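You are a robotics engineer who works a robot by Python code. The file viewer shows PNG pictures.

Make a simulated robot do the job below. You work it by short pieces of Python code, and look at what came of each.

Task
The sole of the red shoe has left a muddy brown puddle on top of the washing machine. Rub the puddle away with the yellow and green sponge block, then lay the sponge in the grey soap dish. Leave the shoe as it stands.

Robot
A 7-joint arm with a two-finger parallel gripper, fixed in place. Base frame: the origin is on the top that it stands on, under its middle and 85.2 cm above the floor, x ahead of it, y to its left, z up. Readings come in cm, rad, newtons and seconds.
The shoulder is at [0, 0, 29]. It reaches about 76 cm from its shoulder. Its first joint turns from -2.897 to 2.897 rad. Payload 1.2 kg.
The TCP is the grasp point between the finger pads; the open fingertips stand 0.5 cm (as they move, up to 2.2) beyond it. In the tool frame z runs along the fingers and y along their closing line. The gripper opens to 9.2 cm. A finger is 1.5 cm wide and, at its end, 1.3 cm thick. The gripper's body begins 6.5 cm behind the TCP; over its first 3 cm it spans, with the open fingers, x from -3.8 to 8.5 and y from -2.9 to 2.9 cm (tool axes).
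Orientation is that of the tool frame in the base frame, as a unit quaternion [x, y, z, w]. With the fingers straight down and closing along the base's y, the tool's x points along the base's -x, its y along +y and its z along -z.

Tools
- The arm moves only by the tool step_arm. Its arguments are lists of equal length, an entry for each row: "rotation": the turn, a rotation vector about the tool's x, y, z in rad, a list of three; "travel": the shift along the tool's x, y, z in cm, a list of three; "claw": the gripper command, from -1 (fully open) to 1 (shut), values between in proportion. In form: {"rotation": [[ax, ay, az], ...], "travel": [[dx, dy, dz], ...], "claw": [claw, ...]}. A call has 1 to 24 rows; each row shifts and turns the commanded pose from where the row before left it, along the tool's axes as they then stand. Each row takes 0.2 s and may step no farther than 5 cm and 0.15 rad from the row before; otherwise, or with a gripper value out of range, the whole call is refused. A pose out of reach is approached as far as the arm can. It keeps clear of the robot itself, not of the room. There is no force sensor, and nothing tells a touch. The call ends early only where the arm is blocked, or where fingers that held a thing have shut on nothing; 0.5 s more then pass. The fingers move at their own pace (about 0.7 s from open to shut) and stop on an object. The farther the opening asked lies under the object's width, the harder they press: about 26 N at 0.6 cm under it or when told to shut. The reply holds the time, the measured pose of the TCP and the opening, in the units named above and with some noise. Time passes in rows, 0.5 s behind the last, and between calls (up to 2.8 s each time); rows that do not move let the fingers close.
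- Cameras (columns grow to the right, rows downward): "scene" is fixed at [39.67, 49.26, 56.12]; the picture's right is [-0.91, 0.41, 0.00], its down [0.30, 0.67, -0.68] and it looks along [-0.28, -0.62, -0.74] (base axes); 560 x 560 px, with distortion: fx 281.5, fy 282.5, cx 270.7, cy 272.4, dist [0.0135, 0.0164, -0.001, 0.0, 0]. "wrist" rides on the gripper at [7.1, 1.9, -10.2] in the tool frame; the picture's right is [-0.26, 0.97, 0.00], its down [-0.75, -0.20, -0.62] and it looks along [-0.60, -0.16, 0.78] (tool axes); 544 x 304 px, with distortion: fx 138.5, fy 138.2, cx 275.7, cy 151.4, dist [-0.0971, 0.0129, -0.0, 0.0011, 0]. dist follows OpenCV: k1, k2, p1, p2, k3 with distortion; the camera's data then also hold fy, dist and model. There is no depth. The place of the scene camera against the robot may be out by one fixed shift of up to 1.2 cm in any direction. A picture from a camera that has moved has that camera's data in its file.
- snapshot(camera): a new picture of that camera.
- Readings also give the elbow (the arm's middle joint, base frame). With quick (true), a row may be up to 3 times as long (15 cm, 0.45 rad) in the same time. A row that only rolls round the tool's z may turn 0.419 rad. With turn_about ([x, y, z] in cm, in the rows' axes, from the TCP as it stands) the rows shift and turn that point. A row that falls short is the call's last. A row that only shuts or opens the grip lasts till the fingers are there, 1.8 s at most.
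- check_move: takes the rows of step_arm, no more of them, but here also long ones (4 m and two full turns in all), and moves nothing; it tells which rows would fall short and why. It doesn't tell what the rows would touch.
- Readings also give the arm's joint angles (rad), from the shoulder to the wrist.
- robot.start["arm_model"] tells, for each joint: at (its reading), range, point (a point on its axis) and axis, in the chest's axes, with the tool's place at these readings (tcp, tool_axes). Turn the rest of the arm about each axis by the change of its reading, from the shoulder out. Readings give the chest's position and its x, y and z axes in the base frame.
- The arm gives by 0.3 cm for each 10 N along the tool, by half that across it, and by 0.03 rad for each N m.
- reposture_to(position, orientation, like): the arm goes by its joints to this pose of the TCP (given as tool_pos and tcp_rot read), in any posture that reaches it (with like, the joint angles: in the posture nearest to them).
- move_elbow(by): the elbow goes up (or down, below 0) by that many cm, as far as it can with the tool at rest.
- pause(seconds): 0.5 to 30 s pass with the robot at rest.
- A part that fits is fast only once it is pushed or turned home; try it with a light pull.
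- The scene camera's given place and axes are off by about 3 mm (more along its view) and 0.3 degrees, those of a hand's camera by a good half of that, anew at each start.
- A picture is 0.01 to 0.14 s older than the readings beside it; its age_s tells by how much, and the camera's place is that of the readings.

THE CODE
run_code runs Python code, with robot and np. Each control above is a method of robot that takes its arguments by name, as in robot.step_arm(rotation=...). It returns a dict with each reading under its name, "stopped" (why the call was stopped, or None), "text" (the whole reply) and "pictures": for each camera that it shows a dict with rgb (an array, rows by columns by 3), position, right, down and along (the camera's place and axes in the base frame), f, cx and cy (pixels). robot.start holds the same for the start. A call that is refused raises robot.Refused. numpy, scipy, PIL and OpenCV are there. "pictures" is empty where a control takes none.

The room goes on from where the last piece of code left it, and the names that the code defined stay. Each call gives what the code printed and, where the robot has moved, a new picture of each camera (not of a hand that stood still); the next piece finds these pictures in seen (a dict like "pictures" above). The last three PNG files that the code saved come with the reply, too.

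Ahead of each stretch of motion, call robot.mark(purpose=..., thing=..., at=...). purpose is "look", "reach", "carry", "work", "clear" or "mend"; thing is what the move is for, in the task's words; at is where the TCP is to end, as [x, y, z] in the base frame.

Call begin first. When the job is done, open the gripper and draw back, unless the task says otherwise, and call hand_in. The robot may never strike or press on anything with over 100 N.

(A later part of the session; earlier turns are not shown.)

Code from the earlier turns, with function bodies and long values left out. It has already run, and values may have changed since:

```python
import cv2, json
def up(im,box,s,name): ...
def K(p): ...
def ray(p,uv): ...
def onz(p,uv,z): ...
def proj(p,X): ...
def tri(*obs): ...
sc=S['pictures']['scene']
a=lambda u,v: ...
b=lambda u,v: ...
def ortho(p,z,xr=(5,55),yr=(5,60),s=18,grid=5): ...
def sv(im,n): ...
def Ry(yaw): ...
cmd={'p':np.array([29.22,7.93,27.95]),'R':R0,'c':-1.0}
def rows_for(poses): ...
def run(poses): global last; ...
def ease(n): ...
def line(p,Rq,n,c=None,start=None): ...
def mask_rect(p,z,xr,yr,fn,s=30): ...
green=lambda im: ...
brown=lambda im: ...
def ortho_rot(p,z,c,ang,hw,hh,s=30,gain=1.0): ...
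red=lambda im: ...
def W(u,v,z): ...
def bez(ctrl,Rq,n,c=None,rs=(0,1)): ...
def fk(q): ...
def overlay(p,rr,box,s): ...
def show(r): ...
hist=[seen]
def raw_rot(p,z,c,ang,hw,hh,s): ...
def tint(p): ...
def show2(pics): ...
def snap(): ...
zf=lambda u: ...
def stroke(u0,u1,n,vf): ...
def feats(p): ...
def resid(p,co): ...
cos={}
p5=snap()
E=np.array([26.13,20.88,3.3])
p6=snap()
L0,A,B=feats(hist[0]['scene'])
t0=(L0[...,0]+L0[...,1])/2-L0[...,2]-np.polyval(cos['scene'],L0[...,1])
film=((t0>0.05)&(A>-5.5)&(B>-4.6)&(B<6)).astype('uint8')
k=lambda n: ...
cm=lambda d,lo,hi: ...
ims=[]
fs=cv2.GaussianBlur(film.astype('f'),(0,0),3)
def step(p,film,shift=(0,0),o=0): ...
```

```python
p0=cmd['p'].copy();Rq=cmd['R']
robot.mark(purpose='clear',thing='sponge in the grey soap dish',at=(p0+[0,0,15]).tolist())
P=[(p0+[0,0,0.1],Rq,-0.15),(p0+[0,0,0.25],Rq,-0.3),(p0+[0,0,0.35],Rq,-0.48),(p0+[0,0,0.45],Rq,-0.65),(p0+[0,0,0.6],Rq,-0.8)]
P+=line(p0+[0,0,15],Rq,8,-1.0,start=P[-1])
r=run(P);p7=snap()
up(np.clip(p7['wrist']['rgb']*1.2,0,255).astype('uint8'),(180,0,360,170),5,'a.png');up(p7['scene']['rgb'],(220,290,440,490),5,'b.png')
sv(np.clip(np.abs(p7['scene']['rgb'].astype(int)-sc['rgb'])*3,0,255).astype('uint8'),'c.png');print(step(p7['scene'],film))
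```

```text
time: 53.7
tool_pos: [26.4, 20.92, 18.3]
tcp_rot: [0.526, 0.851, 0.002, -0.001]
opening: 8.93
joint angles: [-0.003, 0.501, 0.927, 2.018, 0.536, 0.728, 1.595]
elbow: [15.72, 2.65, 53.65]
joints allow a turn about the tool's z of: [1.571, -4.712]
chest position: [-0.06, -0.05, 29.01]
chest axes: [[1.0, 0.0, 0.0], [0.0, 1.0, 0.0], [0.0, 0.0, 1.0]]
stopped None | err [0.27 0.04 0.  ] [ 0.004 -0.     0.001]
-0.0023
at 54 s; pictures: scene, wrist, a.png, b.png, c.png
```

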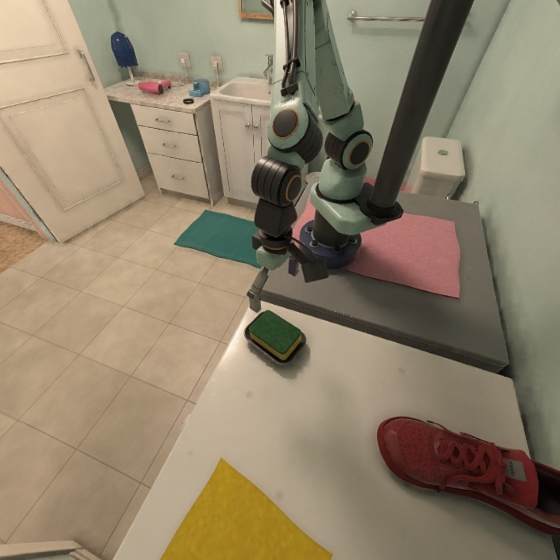

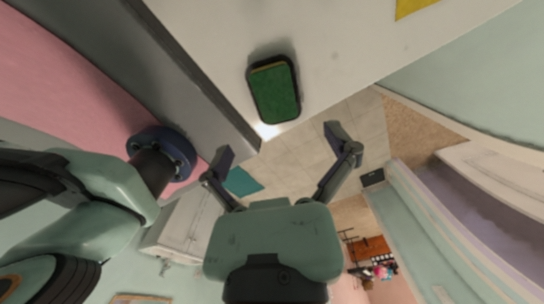

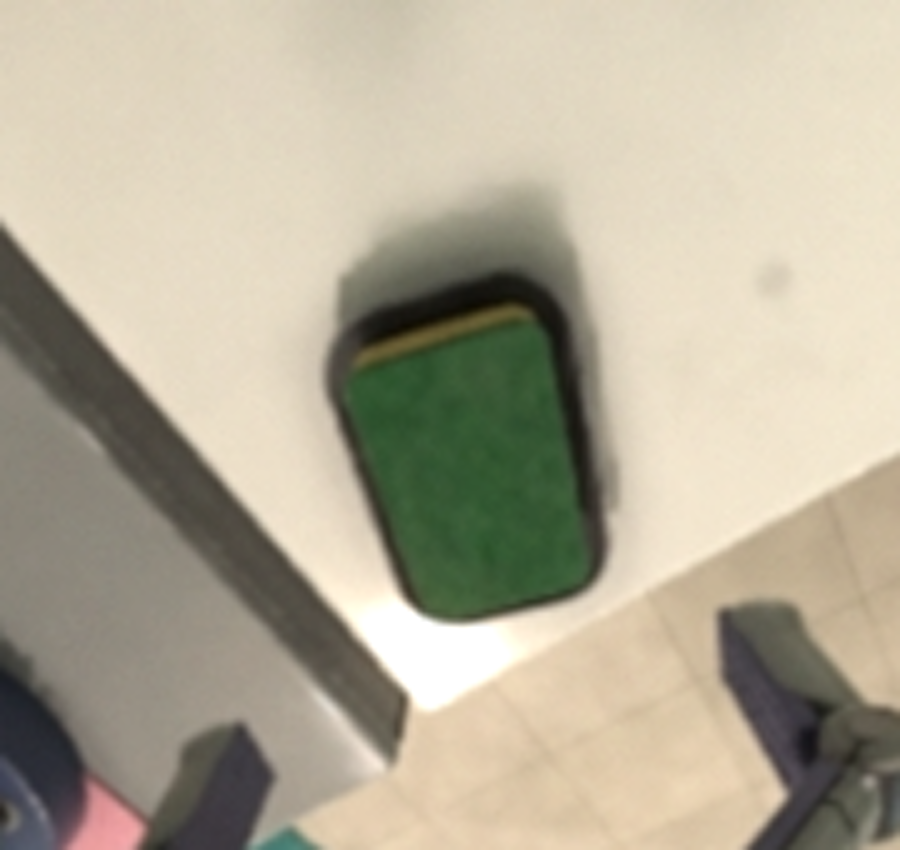

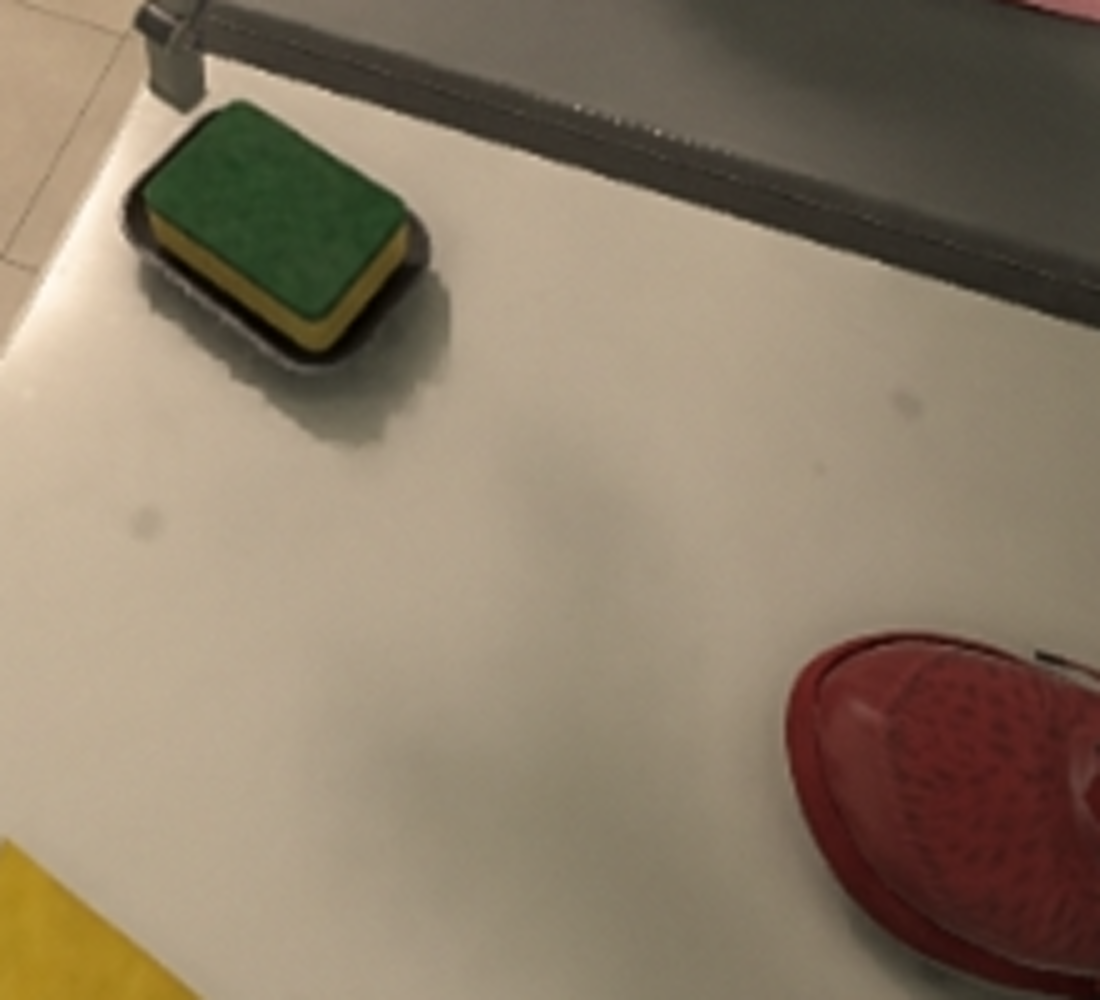

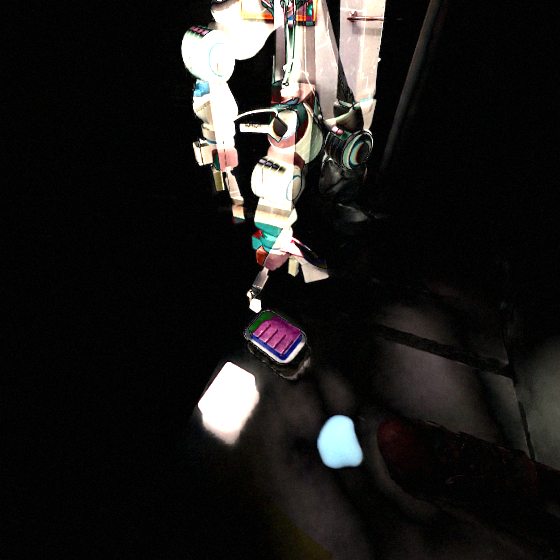

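Request:
hand_in()

```text
Handed in.
```

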